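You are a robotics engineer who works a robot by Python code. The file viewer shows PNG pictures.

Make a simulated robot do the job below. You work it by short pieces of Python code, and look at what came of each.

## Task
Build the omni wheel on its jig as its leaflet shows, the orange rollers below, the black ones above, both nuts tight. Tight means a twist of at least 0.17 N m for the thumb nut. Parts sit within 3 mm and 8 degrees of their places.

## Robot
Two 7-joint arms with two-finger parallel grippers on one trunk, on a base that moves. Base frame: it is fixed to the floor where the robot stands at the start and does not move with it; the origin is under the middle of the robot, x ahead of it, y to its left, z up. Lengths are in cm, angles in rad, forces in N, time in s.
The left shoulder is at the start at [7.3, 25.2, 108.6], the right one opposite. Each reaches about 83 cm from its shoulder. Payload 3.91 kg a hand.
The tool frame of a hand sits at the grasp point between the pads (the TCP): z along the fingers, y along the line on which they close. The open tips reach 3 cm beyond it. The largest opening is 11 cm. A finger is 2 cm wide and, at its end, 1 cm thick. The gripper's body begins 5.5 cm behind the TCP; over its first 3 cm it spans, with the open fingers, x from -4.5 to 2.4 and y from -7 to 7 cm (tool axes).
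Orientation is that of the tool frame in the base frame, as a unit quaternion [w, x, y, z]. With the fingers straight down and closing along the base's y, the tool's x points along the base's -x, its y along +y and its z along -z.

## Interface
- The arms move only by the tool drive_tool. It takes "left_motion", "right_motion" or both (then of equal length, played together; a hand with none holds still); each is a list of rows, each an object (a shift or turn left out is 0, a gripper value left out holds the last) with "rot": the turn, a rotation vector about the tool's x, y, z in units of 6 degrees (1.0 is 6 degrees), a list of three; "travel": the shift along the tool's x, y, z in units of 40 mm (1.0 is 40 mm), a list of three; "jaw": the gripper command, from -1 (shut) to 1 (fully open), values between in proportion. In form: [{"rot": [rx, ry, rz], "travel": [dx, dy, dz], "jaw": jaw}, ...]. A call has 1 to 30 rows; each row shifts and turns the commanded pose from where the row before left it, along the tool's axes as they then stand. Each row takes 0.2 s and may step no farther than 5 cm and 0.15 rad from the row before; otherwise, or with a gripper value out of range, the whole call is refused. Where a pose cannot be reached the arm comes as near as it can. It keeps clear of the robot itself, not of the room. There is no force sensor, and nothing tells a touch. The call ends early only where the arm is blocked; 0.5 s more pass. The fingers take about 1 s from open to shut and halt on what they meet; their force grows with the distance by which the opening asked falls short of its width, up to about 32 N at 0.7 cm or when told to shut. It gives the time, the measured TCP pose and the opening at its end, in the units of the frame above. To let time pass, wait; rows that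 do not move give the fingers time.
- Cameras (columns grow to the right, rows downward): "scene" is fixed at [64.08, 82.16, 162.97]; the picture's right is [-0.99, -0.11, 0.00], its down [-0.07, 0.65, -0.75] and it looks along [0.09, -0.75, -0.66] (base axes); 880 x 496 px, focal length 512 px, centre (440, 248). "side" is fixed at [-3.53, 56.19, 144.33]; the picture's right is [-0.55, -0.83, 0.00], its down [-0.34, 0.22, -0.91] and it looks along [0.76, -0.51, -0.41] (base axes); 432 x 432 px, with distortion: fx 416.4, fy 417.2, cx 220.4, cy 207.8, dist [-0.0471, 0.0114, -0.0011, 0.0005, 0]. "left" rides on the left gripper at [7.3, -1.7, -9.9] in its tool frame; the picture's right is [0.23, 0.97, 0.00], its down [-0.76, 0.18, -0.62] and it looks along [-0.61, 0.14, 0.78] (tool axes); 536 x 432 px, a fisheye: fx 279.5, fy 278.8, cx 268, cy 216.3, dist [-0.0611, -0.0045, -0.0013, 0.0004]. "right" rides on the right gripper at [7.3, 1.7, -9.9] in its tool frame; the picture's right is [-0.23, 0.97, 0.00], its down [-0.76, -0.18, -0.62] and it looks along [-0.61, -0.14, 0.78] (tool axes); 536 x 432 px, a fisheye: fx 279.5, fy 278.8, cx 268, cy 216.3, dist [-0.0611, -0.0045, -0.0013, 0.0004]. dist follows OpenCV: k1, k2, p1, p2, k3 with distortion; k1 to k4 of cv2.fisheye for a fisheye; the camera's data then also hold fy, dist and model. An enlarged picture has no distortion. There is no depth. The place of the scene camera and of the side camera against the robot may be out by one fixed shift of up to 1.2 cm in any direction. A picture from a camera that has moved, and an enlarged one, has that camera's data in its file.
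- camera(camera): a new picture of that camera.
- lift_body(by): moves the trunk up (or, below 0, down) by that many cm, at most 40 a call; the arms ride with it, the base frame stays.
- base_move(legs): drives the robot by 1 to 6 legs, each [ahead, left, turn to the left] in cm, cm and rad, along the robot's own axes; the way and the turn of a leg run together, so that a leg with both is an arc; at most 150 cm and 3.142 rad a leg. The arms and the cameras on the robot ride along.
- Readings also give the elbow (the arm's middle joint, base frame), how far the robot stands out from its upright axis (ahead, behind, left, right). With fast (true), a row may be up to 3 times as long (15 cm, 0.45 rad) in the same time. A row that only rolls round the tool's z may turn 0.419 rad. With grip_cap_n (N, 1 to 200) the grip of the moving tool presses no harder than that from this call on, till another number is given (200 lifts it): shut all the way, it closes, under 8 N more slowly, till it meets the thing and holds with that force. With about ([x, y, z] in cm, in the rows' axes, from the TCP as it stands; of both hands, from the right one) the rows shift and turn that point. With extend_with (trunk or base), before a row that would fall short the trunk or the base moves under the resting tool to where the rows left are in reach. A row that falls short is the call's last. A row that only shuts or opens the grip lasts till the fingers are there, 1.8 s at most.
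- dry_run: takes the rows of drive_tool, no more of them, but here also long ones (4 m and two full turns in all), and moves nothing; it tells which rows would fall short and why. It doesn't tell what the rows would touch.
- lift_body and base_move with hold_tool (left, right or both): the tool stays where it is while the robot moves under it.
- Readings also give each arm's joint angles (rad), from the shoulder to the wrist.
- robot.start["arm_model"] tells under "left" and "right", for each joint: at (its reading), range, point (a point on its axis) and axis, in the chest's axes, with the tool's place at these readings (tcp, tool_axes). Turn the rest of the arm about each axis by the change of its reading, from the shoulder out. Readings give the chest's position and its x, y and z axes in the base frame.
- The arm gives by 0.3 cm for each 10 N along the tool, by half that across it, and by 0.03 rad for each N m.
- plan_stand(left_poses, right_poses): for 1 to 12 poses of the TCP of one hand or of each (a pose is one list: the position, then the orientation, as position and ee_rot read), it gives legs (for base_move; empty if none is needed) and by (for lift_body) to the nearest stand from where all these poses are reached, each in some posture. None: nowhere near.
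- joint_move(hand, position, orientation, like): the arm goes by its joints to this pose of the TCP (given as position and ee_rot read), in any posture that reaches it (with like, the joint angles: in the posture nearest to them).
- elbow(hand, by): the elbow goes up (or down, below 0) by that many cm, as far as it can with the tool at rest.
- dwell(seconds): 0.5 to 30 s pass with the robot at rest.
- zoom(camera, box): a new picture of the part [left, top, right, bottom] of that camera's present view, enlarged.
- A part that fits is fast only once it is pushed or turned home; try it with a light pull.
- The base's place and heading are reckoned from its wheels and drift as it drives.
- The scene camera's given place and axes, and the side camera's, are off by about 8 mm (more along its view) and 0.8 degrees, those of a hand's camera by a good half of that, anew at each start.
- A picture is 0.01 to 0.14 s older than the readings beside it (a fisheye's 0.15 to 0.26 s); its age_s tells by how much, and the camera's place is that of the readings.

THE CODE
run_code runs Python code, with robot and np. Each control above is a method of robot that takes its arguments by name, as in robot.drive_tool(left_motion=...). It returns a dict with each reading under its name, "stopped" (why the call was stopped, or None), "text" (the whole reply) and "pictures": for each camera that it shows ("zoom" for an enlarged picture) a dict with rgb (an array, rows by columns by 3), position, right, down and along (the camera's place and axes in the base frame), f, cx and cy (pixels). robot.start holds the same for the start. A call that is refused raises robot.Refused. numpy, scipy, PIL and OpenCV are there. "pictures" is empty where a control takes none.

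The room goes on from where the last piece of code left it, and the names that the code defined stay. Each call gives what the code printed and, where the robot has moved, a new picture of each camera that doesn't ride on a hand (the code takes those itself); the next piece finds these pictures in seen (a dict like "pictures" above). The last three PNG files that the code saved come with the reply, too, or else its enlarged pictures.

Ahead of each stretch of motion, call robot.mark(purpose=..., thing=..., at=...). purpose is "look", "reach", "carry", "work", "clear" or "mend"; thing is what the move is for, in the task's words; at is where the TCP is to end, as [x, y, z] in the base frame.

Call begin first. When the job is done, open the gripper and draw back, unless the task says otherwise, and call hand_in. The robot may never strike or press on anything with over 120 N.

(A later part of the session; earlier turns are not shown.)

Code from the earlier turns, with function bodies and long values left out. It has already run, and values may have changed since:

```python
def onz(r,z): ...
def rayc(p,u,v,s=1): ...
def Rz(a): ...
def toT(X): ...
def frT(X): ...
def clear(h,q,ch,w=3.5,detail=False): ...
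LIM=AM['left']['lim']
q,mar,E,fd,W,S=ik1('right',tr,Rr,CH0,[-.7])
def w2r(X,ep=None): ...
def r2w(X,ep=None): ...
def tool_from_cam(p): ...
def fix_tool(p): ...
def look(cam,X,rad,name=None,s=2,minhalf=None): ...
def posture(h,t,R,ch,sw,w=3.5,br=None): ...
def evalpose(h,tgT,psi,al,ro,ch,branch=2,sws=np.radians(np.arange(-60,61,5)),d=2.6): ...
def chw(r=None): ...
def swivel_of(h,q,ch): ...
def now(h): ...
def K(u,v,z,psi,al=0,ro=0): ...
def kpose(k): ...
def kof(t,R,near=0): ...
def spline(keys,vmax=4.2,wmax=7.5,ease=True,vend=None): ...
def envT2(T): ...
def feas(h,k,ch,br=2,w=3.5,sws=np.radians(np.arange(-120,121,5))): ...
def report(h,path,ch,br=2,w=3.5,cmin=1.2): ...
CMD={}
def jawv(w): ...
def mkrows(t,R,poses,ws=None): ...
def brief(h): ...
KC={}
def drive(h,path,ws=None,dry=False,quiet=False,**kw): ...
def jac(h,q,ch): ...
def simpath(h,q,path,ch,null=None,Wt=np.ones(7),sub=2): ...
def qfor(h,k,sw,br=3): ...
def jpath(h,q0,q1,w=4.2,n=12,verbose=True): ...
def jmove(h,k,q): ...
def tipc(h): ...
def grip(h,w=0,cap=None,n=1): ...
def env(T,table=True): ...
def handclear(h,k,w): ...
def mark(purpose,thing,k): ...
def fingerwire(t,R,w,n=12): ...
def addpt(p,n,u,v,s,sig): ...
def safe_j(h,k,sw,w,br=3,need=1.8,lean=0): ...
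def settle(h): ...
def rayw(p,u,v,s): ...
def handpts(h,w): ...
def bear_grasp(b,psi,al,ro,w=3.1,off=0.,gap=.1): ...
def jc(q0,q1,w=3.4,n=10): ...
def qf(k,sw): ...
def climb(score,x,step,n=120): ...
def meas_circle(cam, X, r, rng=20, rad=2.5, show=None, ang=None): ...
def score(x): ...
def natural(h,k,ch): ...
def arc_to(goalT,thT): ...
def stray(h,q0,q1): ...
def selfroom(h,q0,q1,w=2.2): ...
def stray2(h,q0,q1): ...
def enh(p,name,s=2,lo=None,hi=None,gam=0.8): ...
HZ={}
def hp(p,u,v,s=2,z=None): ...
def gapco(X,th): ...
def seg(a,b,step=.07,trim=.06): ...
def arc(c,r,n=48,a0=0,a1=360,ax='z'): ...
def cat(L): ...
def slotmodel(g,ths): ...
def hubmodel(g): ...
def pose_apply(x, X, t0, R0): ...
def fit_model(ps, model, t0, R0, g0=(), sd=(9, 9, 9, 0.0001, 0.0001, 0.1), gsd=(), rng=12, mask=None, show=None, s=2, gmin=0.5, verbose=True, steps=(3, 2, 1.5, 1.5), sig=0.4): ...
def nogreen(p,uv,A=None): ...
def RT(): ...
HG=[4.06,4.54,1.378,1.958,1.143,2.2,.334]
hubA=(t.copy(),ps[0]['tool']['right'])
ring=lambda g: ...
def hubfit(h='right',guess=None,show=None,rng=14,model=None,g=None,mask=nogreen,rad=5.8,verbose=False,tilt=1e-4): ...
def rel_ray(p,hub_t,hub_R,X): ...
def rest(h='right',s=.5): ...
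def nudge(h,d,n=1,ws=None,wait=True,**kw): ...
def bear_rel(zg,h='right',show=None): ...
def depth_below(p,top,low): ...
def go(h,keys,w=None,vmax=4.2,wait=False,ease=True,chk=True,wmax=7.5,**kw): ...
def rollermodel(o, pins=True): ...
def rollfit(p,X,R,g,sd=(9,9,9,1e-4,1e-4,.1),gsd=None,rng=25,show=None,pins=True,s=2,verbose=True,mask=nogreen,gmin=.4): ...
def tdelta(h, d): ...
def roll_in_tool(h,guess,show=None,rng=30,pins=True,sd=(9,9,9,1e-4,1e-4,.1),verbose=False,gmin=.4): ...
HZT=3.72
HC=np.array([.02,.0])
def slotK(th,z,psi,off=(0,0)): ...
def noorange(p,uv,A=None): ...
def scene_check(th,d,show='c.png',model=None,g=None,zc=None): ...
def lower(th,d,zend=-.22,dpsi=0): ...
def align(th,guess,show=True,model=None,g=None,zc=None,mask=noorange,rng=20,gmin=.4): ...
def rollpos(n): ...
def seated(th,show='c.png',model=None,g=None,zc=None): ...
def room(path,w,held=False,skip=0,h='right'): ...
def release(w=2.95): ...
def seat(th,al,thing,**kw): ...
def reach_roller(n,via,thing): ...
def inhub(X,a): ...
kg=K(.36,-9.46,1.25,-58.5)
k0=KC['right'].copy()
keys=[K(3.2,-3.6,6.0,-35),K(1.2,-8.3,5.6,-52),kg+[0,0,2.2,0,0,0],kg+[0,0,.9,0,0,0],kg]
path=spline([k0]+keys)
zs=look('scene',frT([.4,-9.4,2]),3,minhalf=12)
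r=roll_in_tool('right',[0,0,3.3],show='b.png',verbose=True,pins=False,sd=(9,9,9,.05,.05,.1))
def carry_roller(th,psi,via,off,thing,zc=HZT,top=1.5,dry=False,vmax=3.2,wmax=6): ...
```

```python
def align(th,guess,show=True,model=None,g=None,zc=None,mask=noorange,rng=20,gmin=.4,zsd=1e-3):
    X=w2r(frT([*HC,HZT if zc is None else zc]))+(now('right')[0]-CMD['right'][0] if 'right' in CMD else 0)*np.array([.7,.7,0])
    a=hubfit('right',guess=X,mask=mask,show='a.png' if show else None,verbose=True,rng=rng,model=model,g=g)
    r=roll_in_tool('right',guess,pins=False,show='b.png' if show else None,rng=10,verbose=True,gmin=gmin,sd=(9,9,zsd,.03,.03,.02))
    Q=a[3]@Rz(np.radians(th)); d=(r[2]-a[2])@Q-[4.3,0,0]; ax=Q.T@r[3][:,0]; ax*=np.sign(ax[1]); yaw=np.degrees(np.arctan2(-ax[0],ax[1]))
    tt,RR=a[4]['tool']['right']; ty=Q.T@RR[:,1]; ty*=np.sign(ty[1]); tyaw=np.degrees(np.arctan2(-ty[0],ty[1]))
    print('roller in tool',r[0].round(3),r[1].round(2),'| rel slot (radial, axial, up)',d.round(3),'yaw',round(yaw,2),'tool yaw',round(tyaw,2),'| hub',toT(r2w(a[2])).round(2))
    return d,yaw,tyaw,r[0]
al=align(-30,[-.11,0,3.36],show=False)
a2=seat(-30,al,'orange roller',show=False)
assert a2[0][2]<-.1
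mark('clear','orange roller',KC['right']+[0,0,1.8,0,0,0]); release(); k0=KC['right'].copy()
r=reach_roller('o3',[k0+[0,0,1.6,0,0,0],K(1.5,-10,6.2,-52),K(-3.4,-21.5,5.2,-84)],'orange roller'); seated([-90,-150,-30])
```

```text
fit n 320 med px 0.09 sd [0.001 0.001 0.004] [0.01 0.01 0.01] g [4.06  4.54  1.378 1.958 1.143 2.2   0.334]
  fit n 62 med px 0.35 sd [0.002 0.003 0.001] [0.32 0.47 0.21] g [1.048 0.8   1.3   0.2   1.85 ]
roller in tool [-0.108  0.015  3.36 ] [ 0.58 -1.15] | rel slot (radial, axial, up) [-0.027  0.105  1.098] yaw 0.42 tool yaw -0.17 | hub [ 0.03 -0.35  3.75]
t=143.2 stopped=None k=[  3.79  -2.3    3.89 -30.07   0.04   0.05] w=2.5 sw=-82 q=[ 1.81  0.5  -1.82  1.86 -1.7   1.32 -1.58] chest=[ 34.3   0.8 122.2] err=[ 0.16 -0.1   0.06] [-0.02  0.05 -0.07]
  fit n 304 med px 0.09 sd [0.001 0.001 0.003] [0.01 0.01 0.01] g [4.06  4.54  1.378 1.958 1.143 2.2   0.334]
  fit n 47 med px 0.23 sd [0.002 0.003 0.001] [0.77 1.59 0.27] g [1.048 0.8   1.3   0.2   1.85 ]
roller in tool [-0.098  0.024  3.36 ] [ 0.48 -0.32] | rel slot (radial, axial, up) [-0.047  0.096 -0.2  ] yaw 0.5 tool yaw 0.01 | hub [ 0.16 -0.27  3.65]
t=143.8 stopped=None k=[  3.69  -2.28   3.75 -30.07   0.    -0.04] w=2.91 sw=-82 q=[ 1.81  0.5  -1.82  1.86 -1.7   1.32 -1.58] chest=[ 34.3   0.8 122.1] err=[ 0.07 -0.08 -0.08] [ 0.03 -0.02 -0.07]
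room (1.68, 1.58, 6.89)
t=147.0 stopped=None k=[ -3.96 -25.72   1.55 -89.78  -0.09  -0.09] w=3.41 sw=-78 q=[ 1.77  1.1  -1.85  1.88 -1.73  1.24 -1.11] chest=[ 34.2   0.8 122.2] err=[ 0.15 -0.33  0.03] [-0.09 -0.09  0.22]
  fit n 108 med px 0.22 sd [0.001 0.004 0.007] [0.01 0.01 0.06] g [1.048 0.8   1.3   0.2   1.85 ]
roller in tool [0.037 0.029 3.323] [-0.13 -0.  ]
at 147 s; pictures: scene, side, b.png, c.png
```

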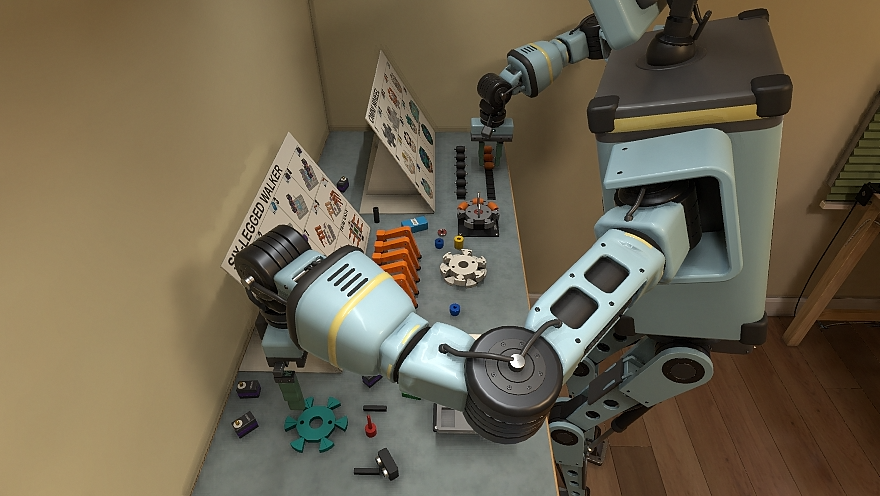

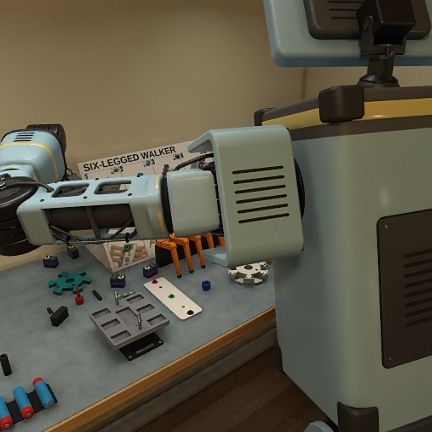

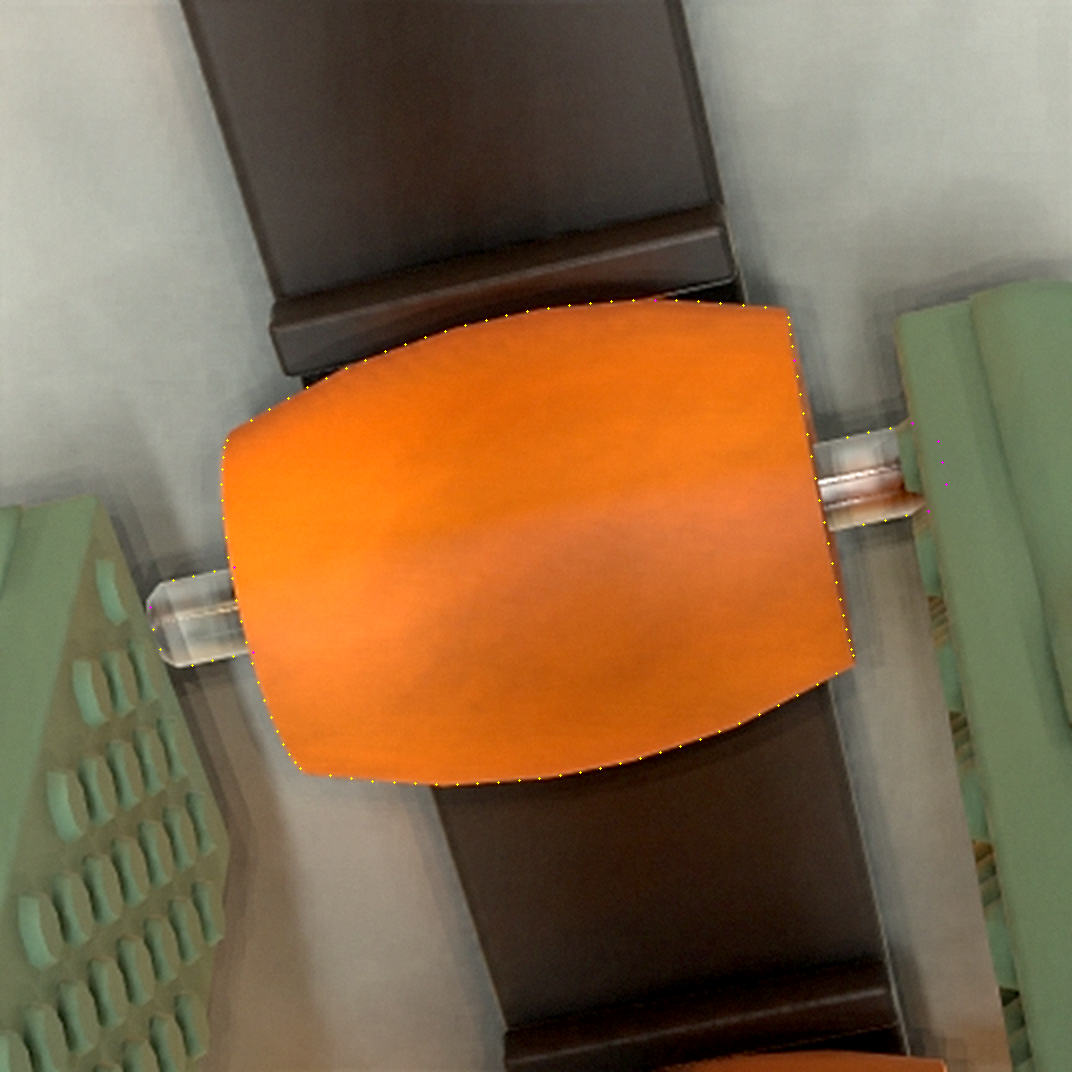

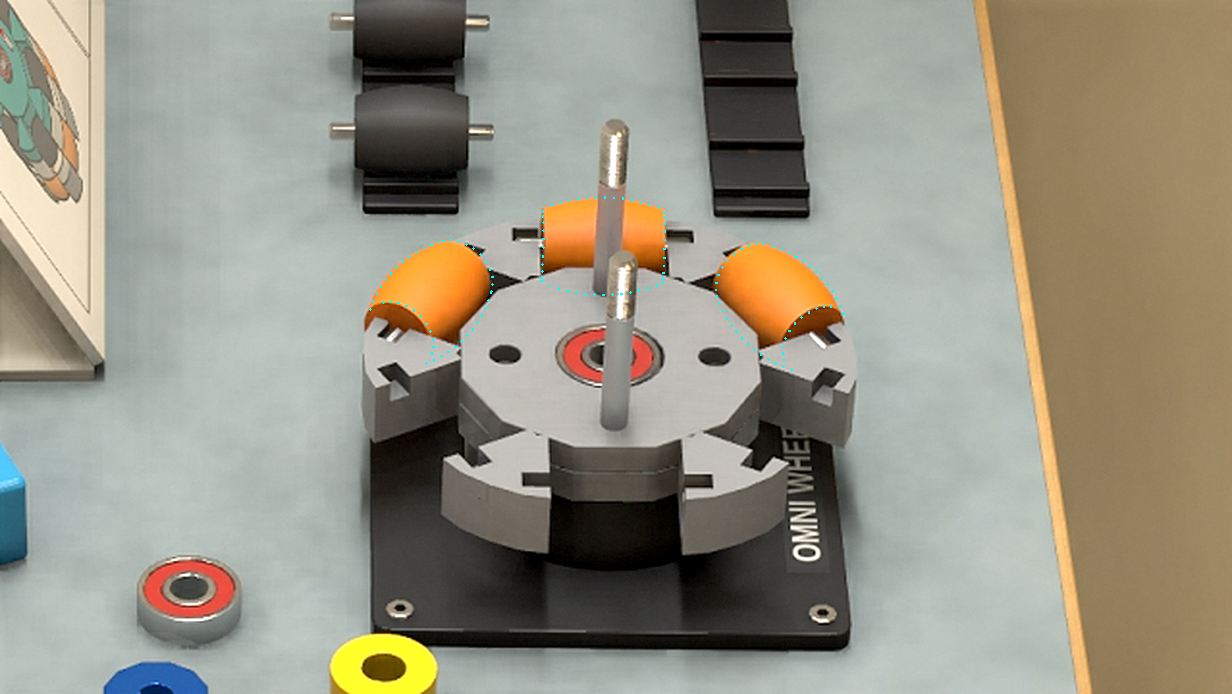

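```python
grip('right',0,cap=20)
carry_roller(150,-30,[K(-3.6,-15,5.8,-70),K(-3.9,-6,7.1,-49),K(-3.8,1.1,7.1,-32)],r[0][:2]*[1,0],'orange roller')
al=align(150,r[0]*[1,0,1]+[-.01,0,.02])
```

```text
t=147.7 stopped=None k=[ -3.96 -25.72   1.54 -89.79  -0.09  -0.09] w=2.52 sw=-78 q=[ 1.77  1.1  -1.85  1.88 -1.73  1.24 -1.11] chest=[ 34.2   0.8 122.2] err=[ 0.15 -0.33  0.02] [-0.09 -0.09  0.21]
rows 13 room studs/wheel/other (1.26, 1.16, 12.79) margin 0.33 arm 9
t=151.1 stopped=None k=[ -3.55   1.95   5.45 -29.93  -0.14   0.08] w=2.52 sw=-83 q=[ 1.83  0.5  -1.83  2.14 -1.75  1.36 -1.3 ] chest=[ 34.3   0.8 122.2] err=[ 0.12 -0.17  0.28] [-0.14 -0.08  0.07]
  fit n 148 med px 0.11 sd [0.004 0.002 0.006] [0.01 0.01 0.02] g [4.06  4.54  1.378 1.958 1.143 2.2   0.334]
  fit n 69 med px 0.35 sd [0.001 0.003 0.001] [0.73 1.57 0.16] g [1.048 0.8   1.3   0.2   1.85 ]
roller in tool [ 0.014 -0.008  3.342] [-0.23  0.72] | rel slot (radial, axial, up) [-0.005 -0.122  1.305] yaw -0.09 tool yaw 0.15 | hub [ 0.03 -0.35  3.83]
at 151 s; pictures: scene, side, a.png, b.png
```

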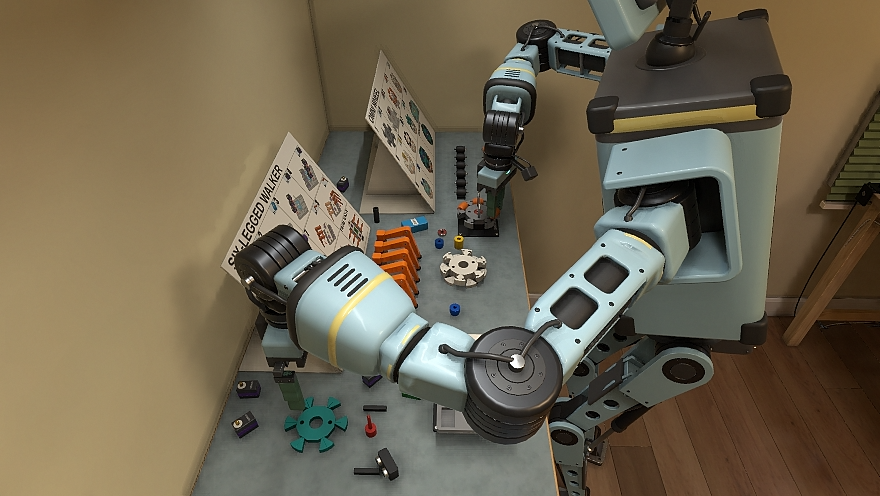

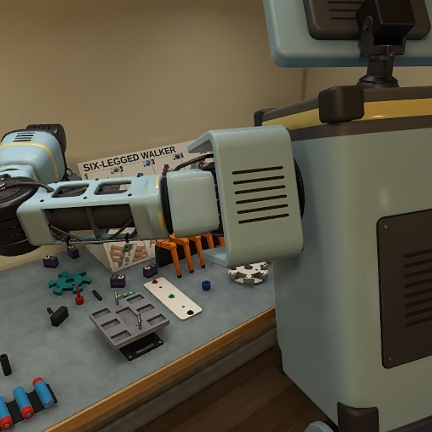

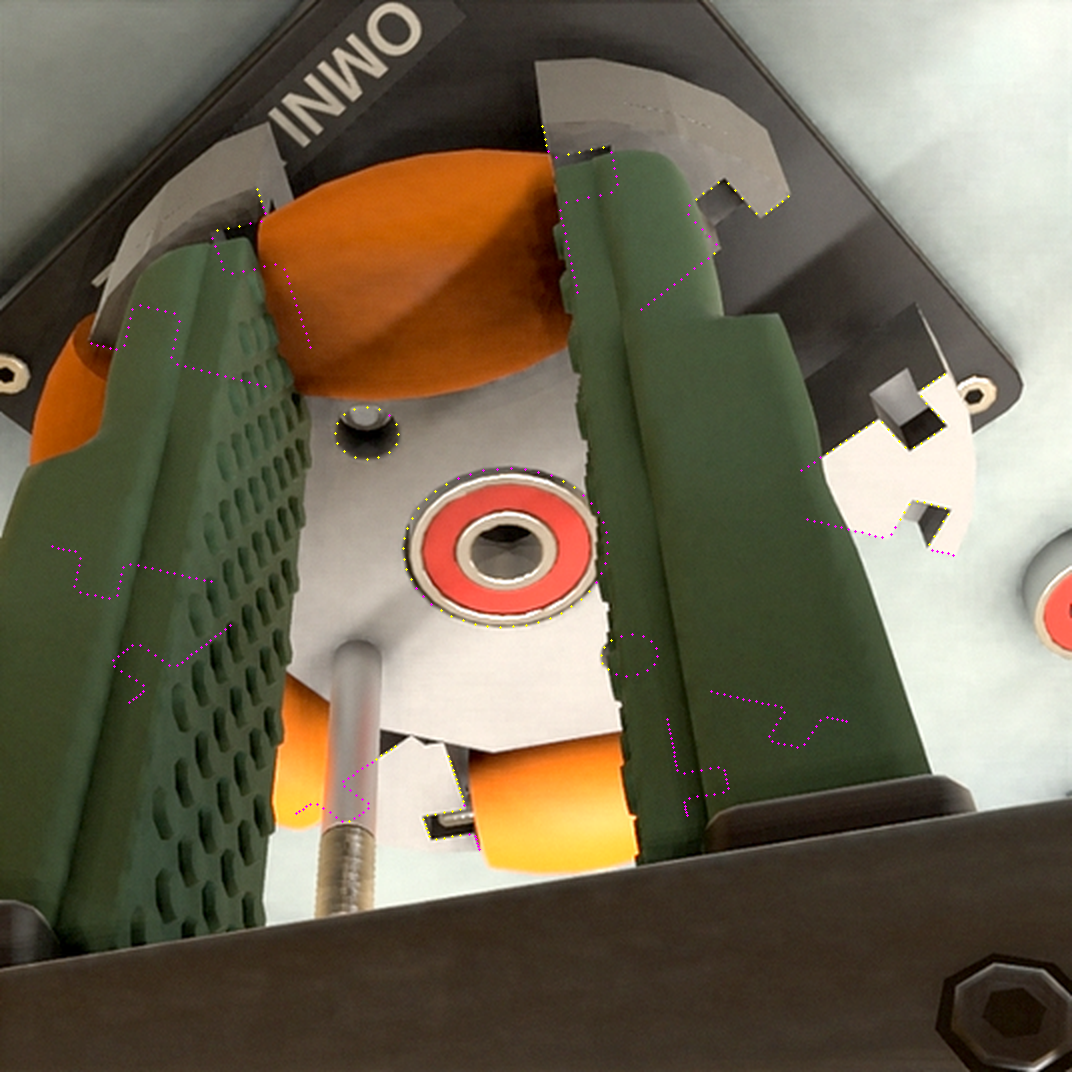

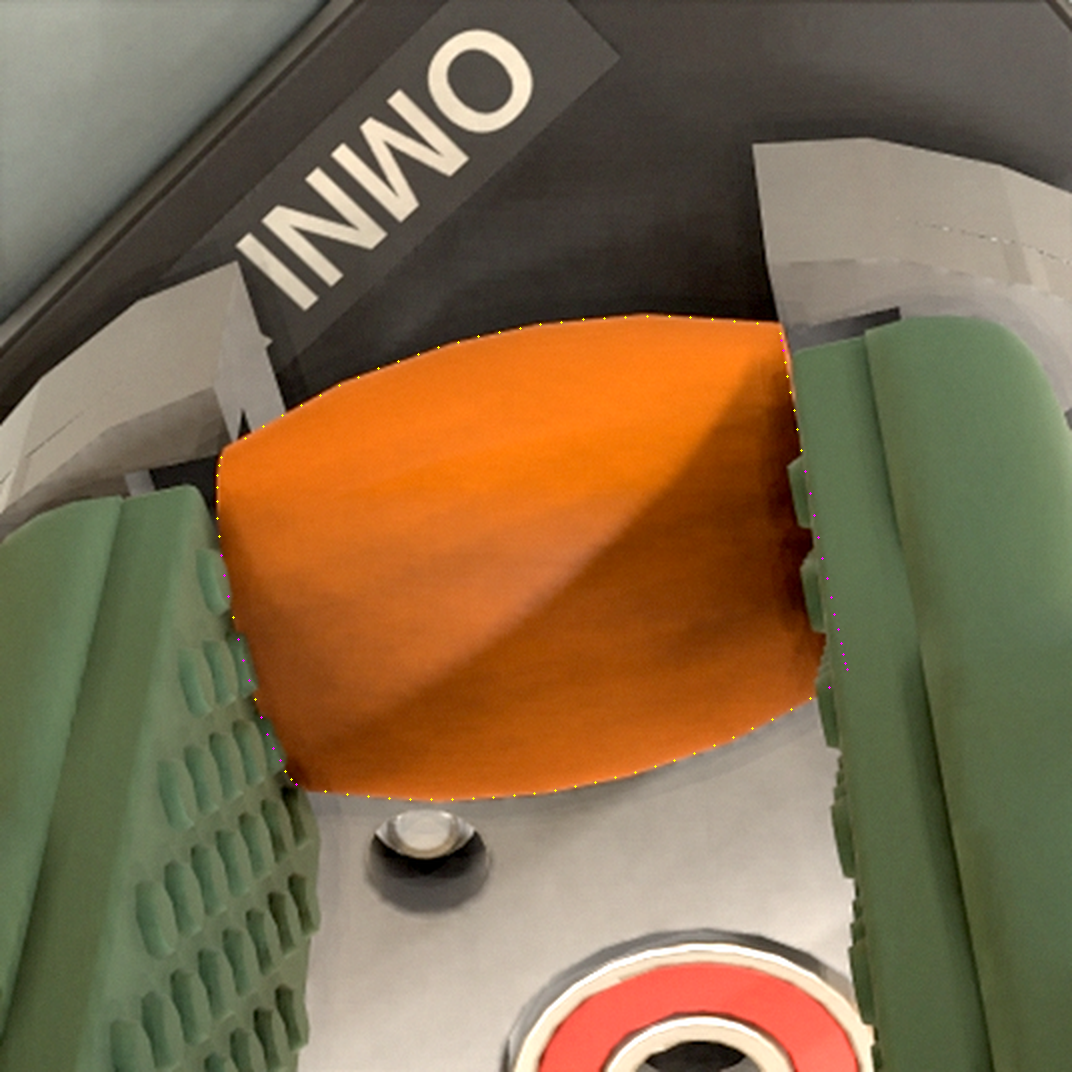

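```python
al[0][2]=1.23
a2=seat(150,al,'orange roller',show=True)
assert a2[0][2]<-.08
mark('clear','orange roller',KC['right']+[0,0,1.8,0,0,0]); release(); k0=KC['right'].copy()
r=reach_roller('o4',[k0+[0,0,1.7,0,0,0],K(-4.1,-6,6.6,-48),K(-4.1,-25,5.2,-85)],'orange roller'); seated([-90,-150,-30,150])
```

```text
t=152.8 stopped=None k=[ -3.62   1.79   3.78 -29.94  -0.1    0.06] w=2.52 sw=-83 q=[ 1.8   0.5  -1.85  2.13 -1.79  1.34 -1.3 ] chest=[ 34.3   0.8 122.2] err=[ 0.12 -0.24  0.08] [-0.1  -0.06  0.06]
  fit n 113 med px 0.17 sd [0.005 0.003 0.007] [0.01 0.01 0.03] g [4.06  4.54  1.378 1.958 1.143 2.2   0.334]
  fit n 70 med px 0.23 sd [0.001 0.002 0.001] [0.74 1.58 0.17] g [1.048 0.8   1.3   0.2   1.85 ]
roller in tool [ 0.019 -0.006  3.342] [-0.15  0.27] | rel slot (radial, axial, up) [ 0.003  0.027 -0.243] yaw -0.39 tool yaw -0.24 | hub [ 0.09 -0.36  3.64]
t=153.4 stopped=None k=[ -3.68   1.69   3.75 -29.96  -0.11   0.03] w=2.91 sw=-83 q=[ 1.8   0.5  -1.85  2.13 -1.8   1.34 -1.3 ] chest=[ 34.3   0.8 122.2] err=[ 0.05 -0.33  0.05] [-0.08 -0.08  0.04]
room (1.09, 1.92, 12.41)
t=156.9 stopped=None k=[ -3.95 -30.03   1.37 -89.95   0.1    0.11] w=3.41 sw=-78 q=[ 1.78  1.13 -1.84  1.77 -1.68  1.23 -1.26] chest=[ 34.3   0.8 122.2] err=[ 0.17 -0.16 -0.15] [0.1  0.11 0.05]
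  fit n 108 med px 0.21 sd [0.001 0.004 0.008] [0.01 0.01 0.06] g [1.048 0.8   1.3   0.2   1.85 ]
roller in tool [-0.167 -0.04   3.193] [-0.08 -0.  ]
at 157 s; pictures: scene, side, a.png, b.png, c.png
```

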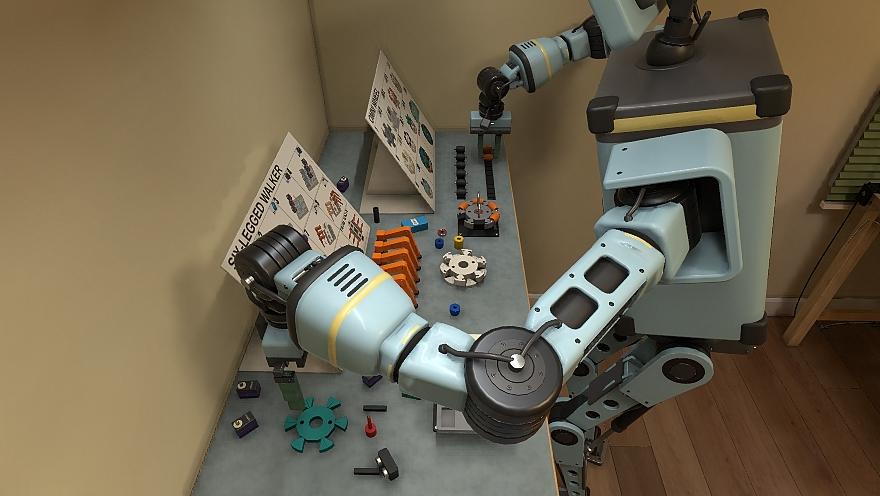

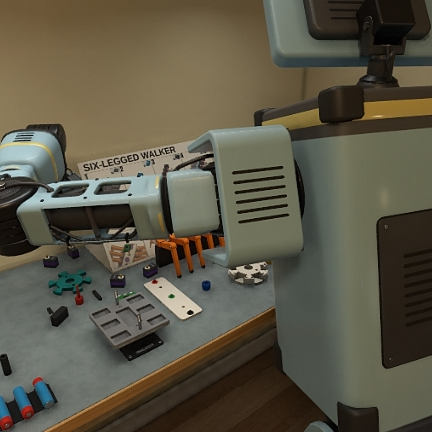

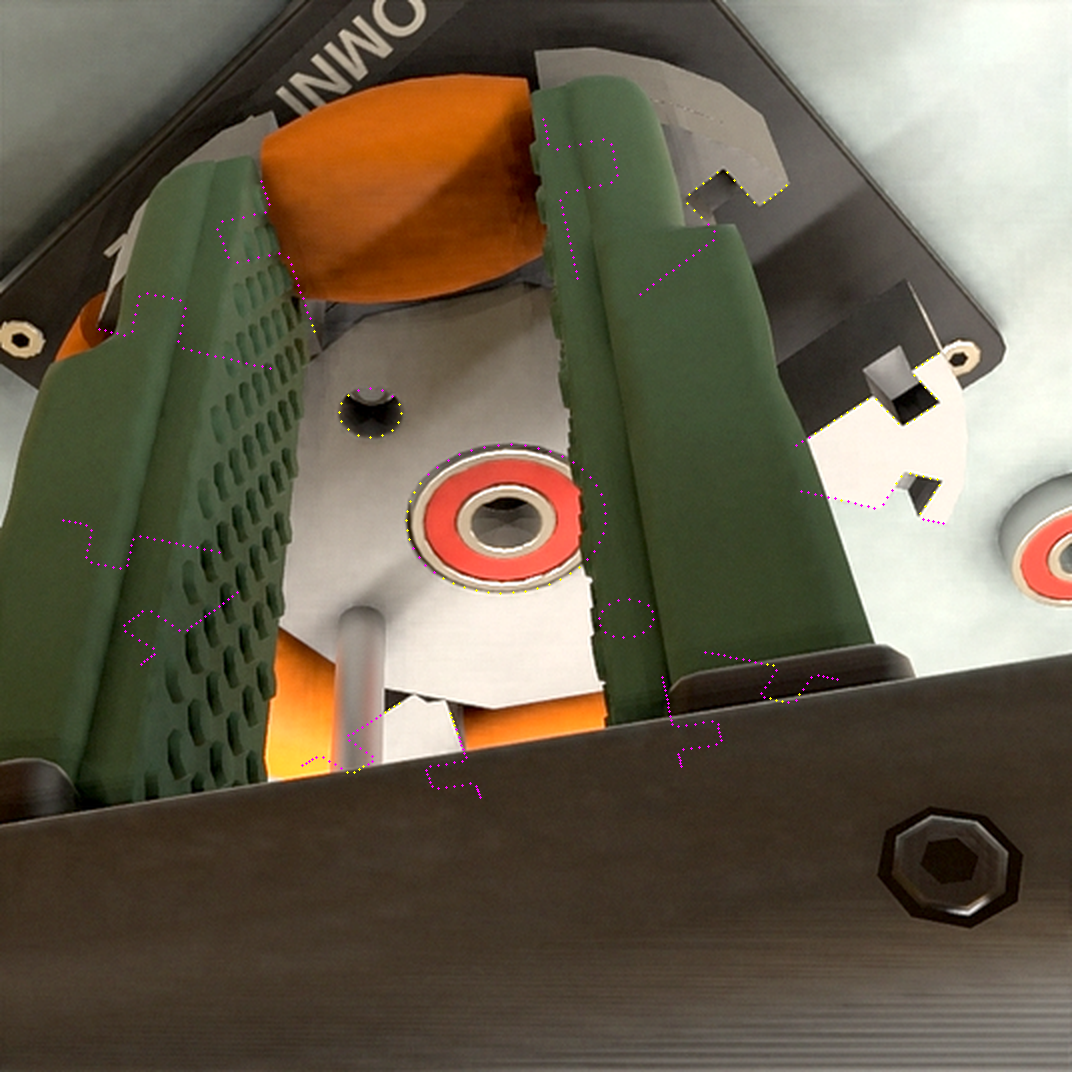

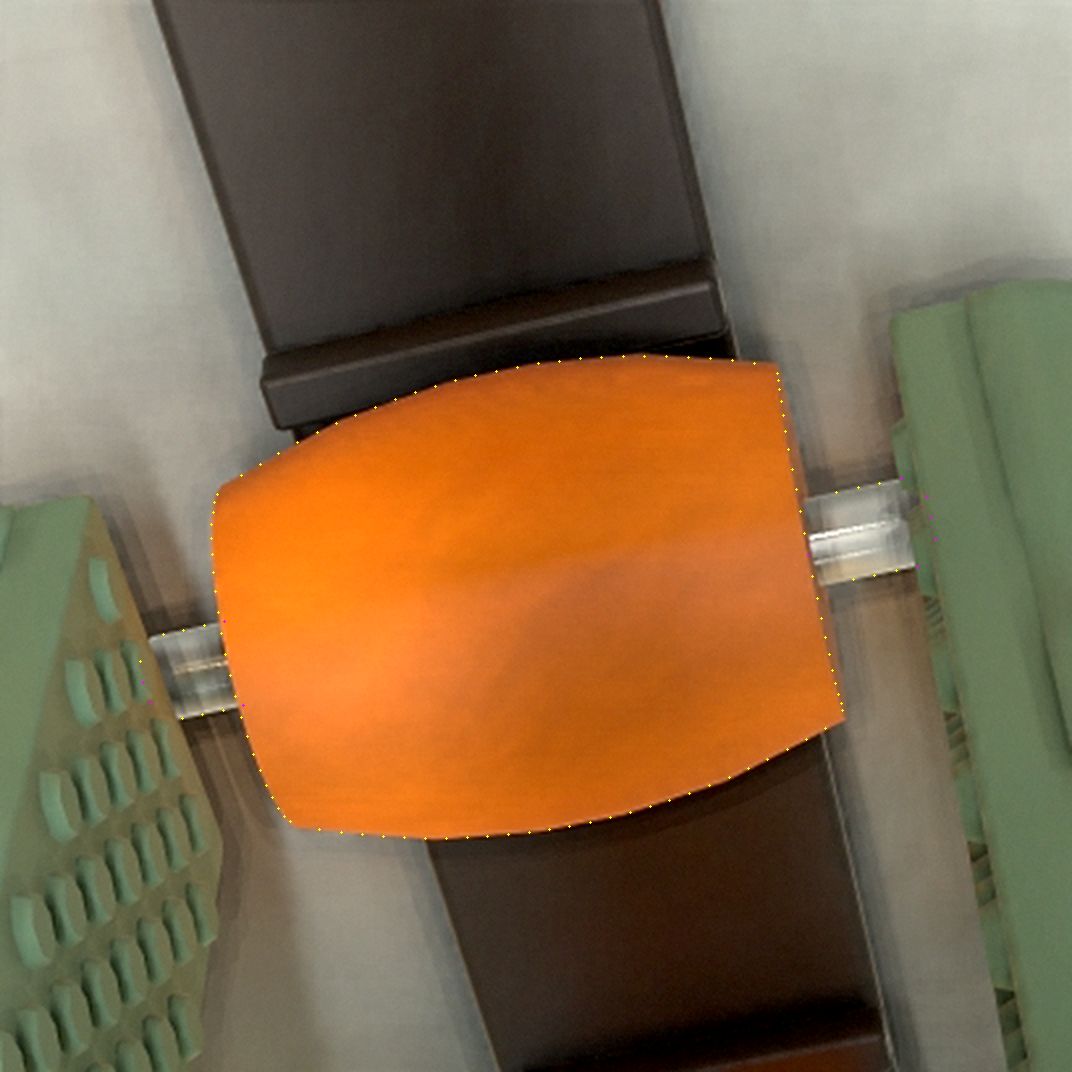

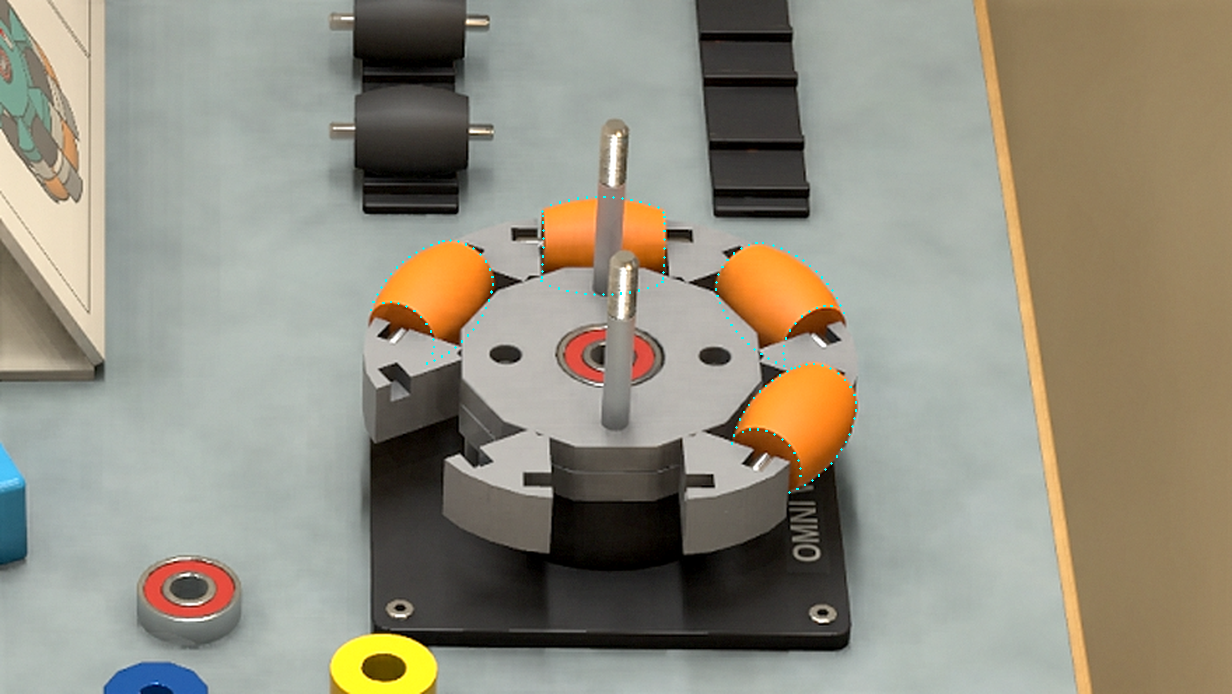

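```python
nudge('right',[0,-.1,.13])
r=roll_in_tool('right',[-.1,0,3.3],verbose=True); print('roller in tool',r[0].round(3),r[1].round(2))
tH=hubA[0]
def hq(key,u,v,dz=0):
    X=(onz(rayc(HZ[key],u,v,2),tH[2]+dz)-tH)@RT(); return X[:2].round(3).tolist(),round(float(np.hypot(*X[:2])),3),round(float(np.degrees(np.arctan2(X[1],X[0]))),1)
for uv in [(283,66),(848,76),(1032,300),(982,812),(315,965),(135,795),(42,548),(90,268)]: print(uv,hq('a_c',*uv))
for uv in [(373,735),(597,798),(742,985),(160,783)]: print(uv,hq('a1060',*uv))
print('spoke')
for uv in [(583,375),(627,480),(640,580),(636,680),(618,748)]: print(uv,hq('a1000',*uv))
for uv in [(422,414),(427,510),(462,610),(510,700),(568,768)]: print(uv,hq('a1180',*uv))
print(hq('a1000',331,602),hq('a1000',341,663),hq('a1000',546,321,-1.44))
```

```text
t=157.9 stopped=None k=[ -3.91 -30.17   1.52 -89.95   0.12   0.11] w=3.41 sw=-78 q=[ 1.78  1.13 -1.84  1.77 -1.68  1.23 -1.26] chest=[ 34.3   0.8 122.2] err=[ 0.21 -0.2  -0.13] [0.12 0.11 0.05]
  fit n 107 med px 0.19 sd [0.001 0.004 0.007] [0.01 0.01 0.06] g [1.048 0.8   1.3   0.2   1.85 ]
roller in tool [-0.083 -0.044  3.418] [-0.08 -0.  ]
(283, 66) ([-0.847, 3.115], 3.228, 105.2)
(848, 76) ([2.293, 2.312], 3.256, 45.2)
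(1032, 300) ([3.137, 0.851], 3.251, 15.2)
(982, 812) ([2.326, -2.276], 3.254, -44.4)
(315, 965) ([-2.29, -2.294], 3.241, -134.9)
(135, 795) ([-3.088, -0.847], 3.202, -164.7)
(42, 548) ([-3.127, 0.832], 3.236, 165.1)
(90, 268) ([-2.283, 2.335], 3.266, 134.4)
(373, 735) ([0.811, 3.099], 3.204, 75.3)
(597, 798) ([2.293, 2.324], 3.264, 45.4)
(742, 985) ([3.121, 0.796], 3.221, 14.3)
(160, 783) ([-0.759, 3.154], 3.244, 103.5)
spoke
(583, 375) ([4.927, 1.243], 5.081, 14.2)
(627, 480) ([5.15, 0.528], 5.177, 5.9)
(640, 580) ([5.181, -0.138], 5.183, -1.5)
(636, 680) ([5.099, -0.805], 5.163, -9.0)
(618, 748) ([4.937, -1.25], 5.093, -14.2)
(422, 414) ([-4.919, 1.264], 5.079, 165.6)
(427, 510) ([-5.138, 0.671], 5.181, 172.6)
(462, 610) ([-5.182, -0.02], 5.182, -179.8)
(510, 700) ([-5.113, -0.694], 5.16, -172.3)
(568, 768) ([-4.914, -1.256], 5.072, -165.7)
([3.124, 0.207], 3.131, 3.8) ([3.131, -0.213], 3.138, -3.9) ([4.938, 1.247], 5.093, 14.2)
at 158 s; pictures: scene, side, 635_zoom.png
```

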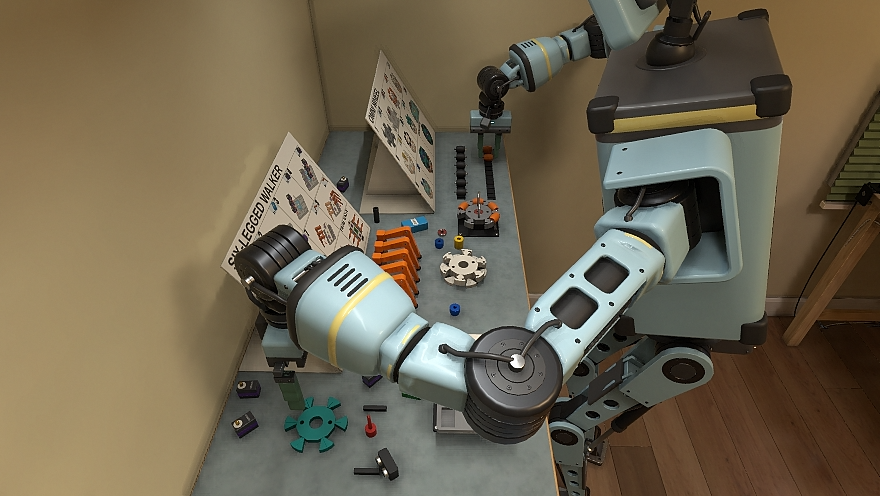

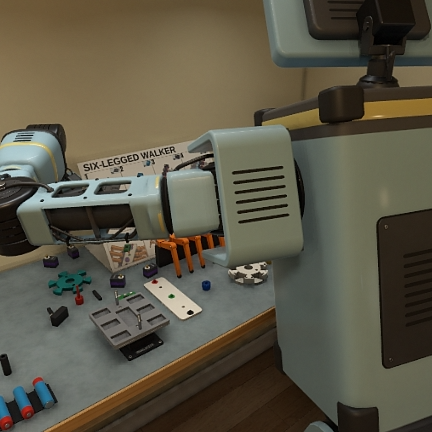

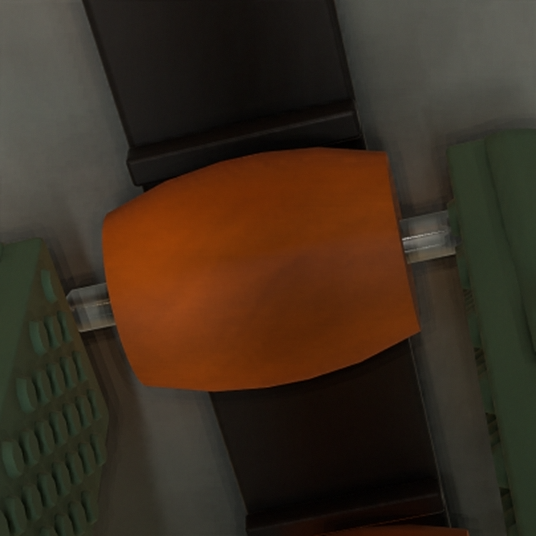

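```python
def outline(ths,z0,z1,r12=True,t0=1.378):
    L=[]; pl=[(4.927,1.25),(5.14,.65),(5.185,0),(5.14,-.65),(4.927,-1.25)]
    for th in ths:
        Q=Rz(np.radians(th))
        for z in(z0,z1):
            for a,b in zip(pl[:-1],pl[1:]):
                A,D=seg([*a,z],[*b,z],.13,.08); L.append((A@Q.T,D@Q.T))
        for s in(1,-1):
            A,D=seg([4.927,s*1.25,z0],[4.927,s*1.25,z1],.2,.15); L.append((A@Q.T,D@Q.T))
            A,D=seg([4.927,s*1.25,z1],[3.3,s*.31,z1],.2,.15); L.append((A@Q.T,D@Q.T))
        if r12:
            Q=Rz(np.radians(th+30)); A,D=seg([3.139,-.8,z0],[3.139,.8,z0],.15,.05); L.append((A@Q.T,D@Q.T))
    return cat(L)
_OUT=outline(range(0,360,60),0,-1.44); _hm=hubmodel(HG); _HM=cat([_hm,_OUT])
def hubmodel(g): return _HM
nudge('right',[0,0,-.09])
r=roll_in_tool('right',[-.1,0,3.3],verbose=True,show='b.png'); print('roller in tool',r[0].round(3),r[1].round(2))
```

```text
t=158.9 stopped=None k=[ -3.93 -30.13   1.47 -89.91   0.15   0.12] w=3.41 sw=-78 q=[ 1.78  1.13 -1.84  1.77 -1.68  1.23 -1.26] chest=[ 34.3   0.8 122.2] err=[ 0.19 -0.16 -0.09] [0.15 0.13 0.09]
  fit n 107 med px 0.2 sd [0.001 0.004 0.007] [0.01 0.01 0.06] g [1.048 0.8   1.3   0.2   1.85 ]
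roller in tool [-0.08  -0.043  3.311] [-0.09 -0.  ]
at 159 s; pictures: scene, side, b.png
```

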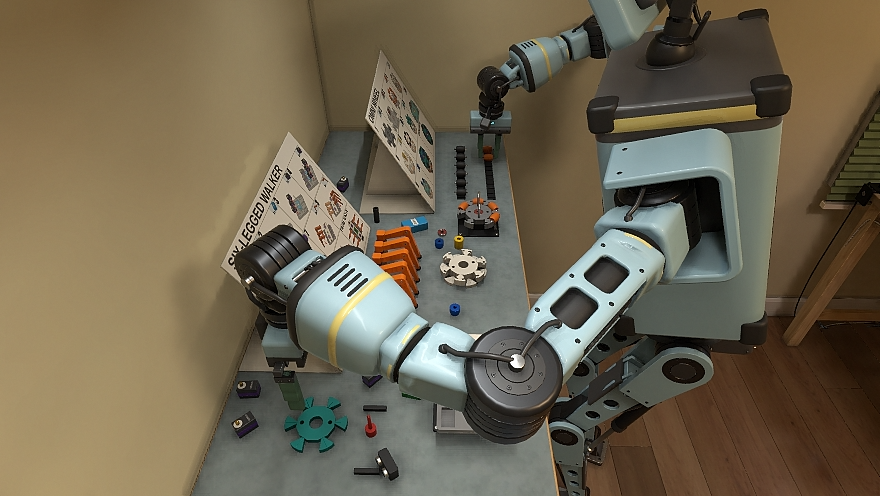

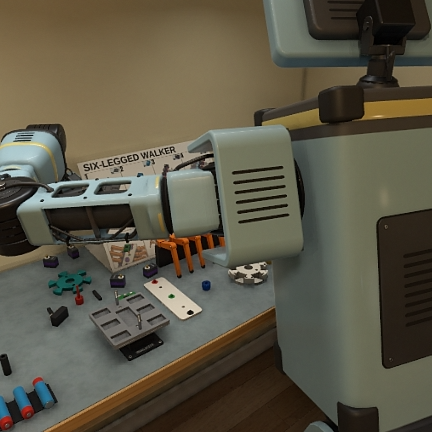

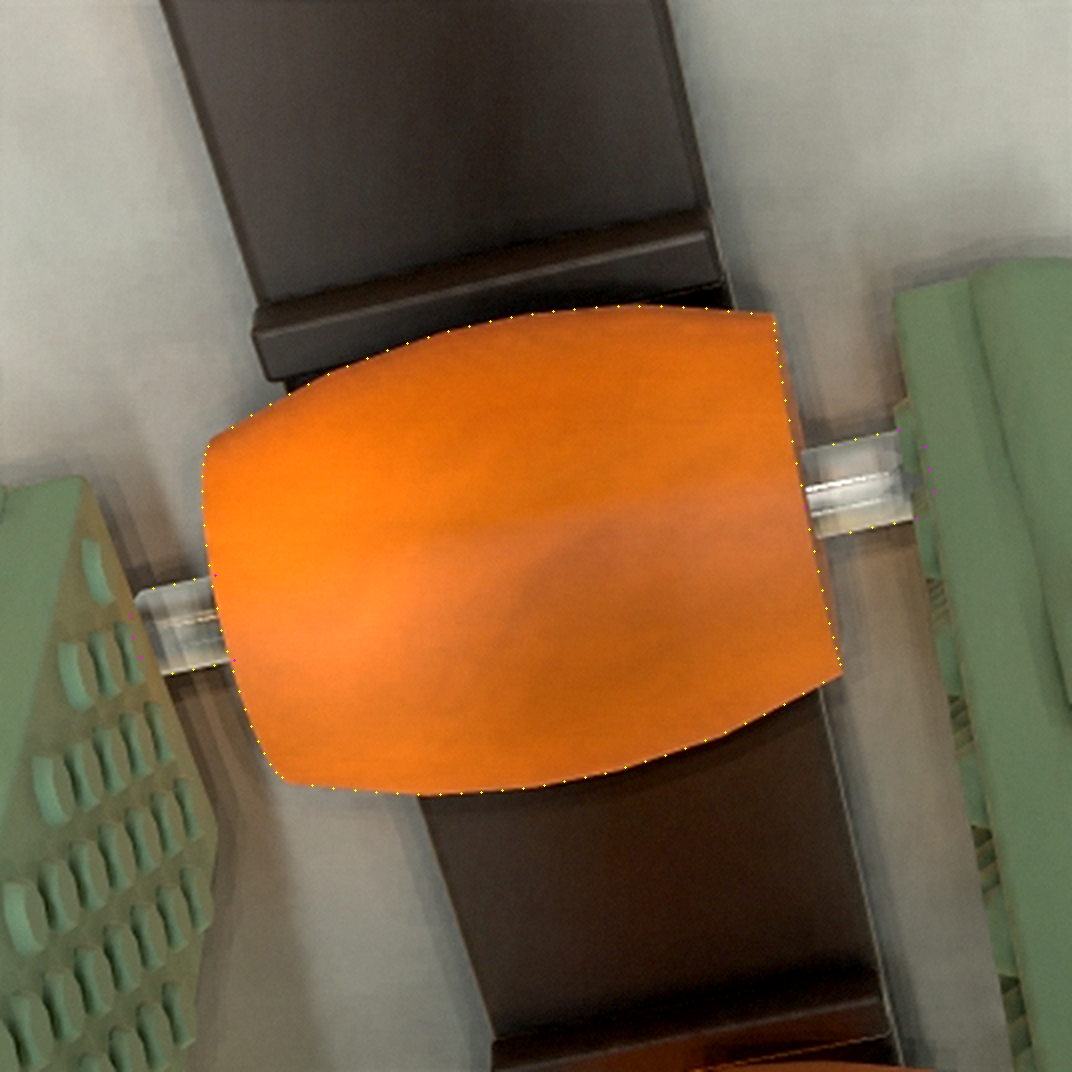

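```python
grip('right',0,cap=20)
carry_roller(30,-150,[K(-.5,-19,6.2,-108),K(3.7,-7,7.1,-130),K(3.9,1.1,7.1,-148)],r[0][:2]*[1,0],'orange roller')
al=align(30,r[0]*[1,0,1]+[-.01,0,.02])
```

```text
t=159.7 stopped=None k=[ -3.93 -30.13   1.47 -89.91   0.16   0.13] w=2.53 sw=-78 q=[ 1.78  1.13 -1.84  1.77 -1.68  1.23 -1.26] chest=[ 34.3   0.8 122.2] err=[ 0.19 -0.16 -0.09] [0.16 0.13 0.09]
rows 14 room studs/wheel/other (1.19, 1.16, 7.21) margin 0.59 arm 9
t=163.5 stopped=None k=[   3.74    1.87    5.35 -149.75    0.02   -0.1 ] w=2.53 sw=-85 q=[ 1.79  0.41 -1.76  1.86 -1.7   1.38  0.6 ] chest=[ 34.3   0.8 122.2] err=[-0.08 -0.32  0.18] [-0.08 -0.07  0.25]
  fit n 216 med px 0.23 sd [0.002 0.002 0.004] [0.01 0.01 0.02] g [4.06  4.54  1.378 1.958 1.143 2.2   0.334]
  fit n 69 med px 0.37 sd [0.002 0.002 0.001] [0.9  1.09 0.18] g [1.048 0.8   1.3   0.2   1.85 ]
roller in tool [-0.101  0.003  3.33 ] [ 0.07 -1.01] | rel slot (radial, axial, up) [-0.039  0.025  1.224] yaw 0.12 tool yaw 0.06 | hub [-0.03 -0.36  3.7 ]
at 163 s; pictures: scene, side, a.png, b.png
```

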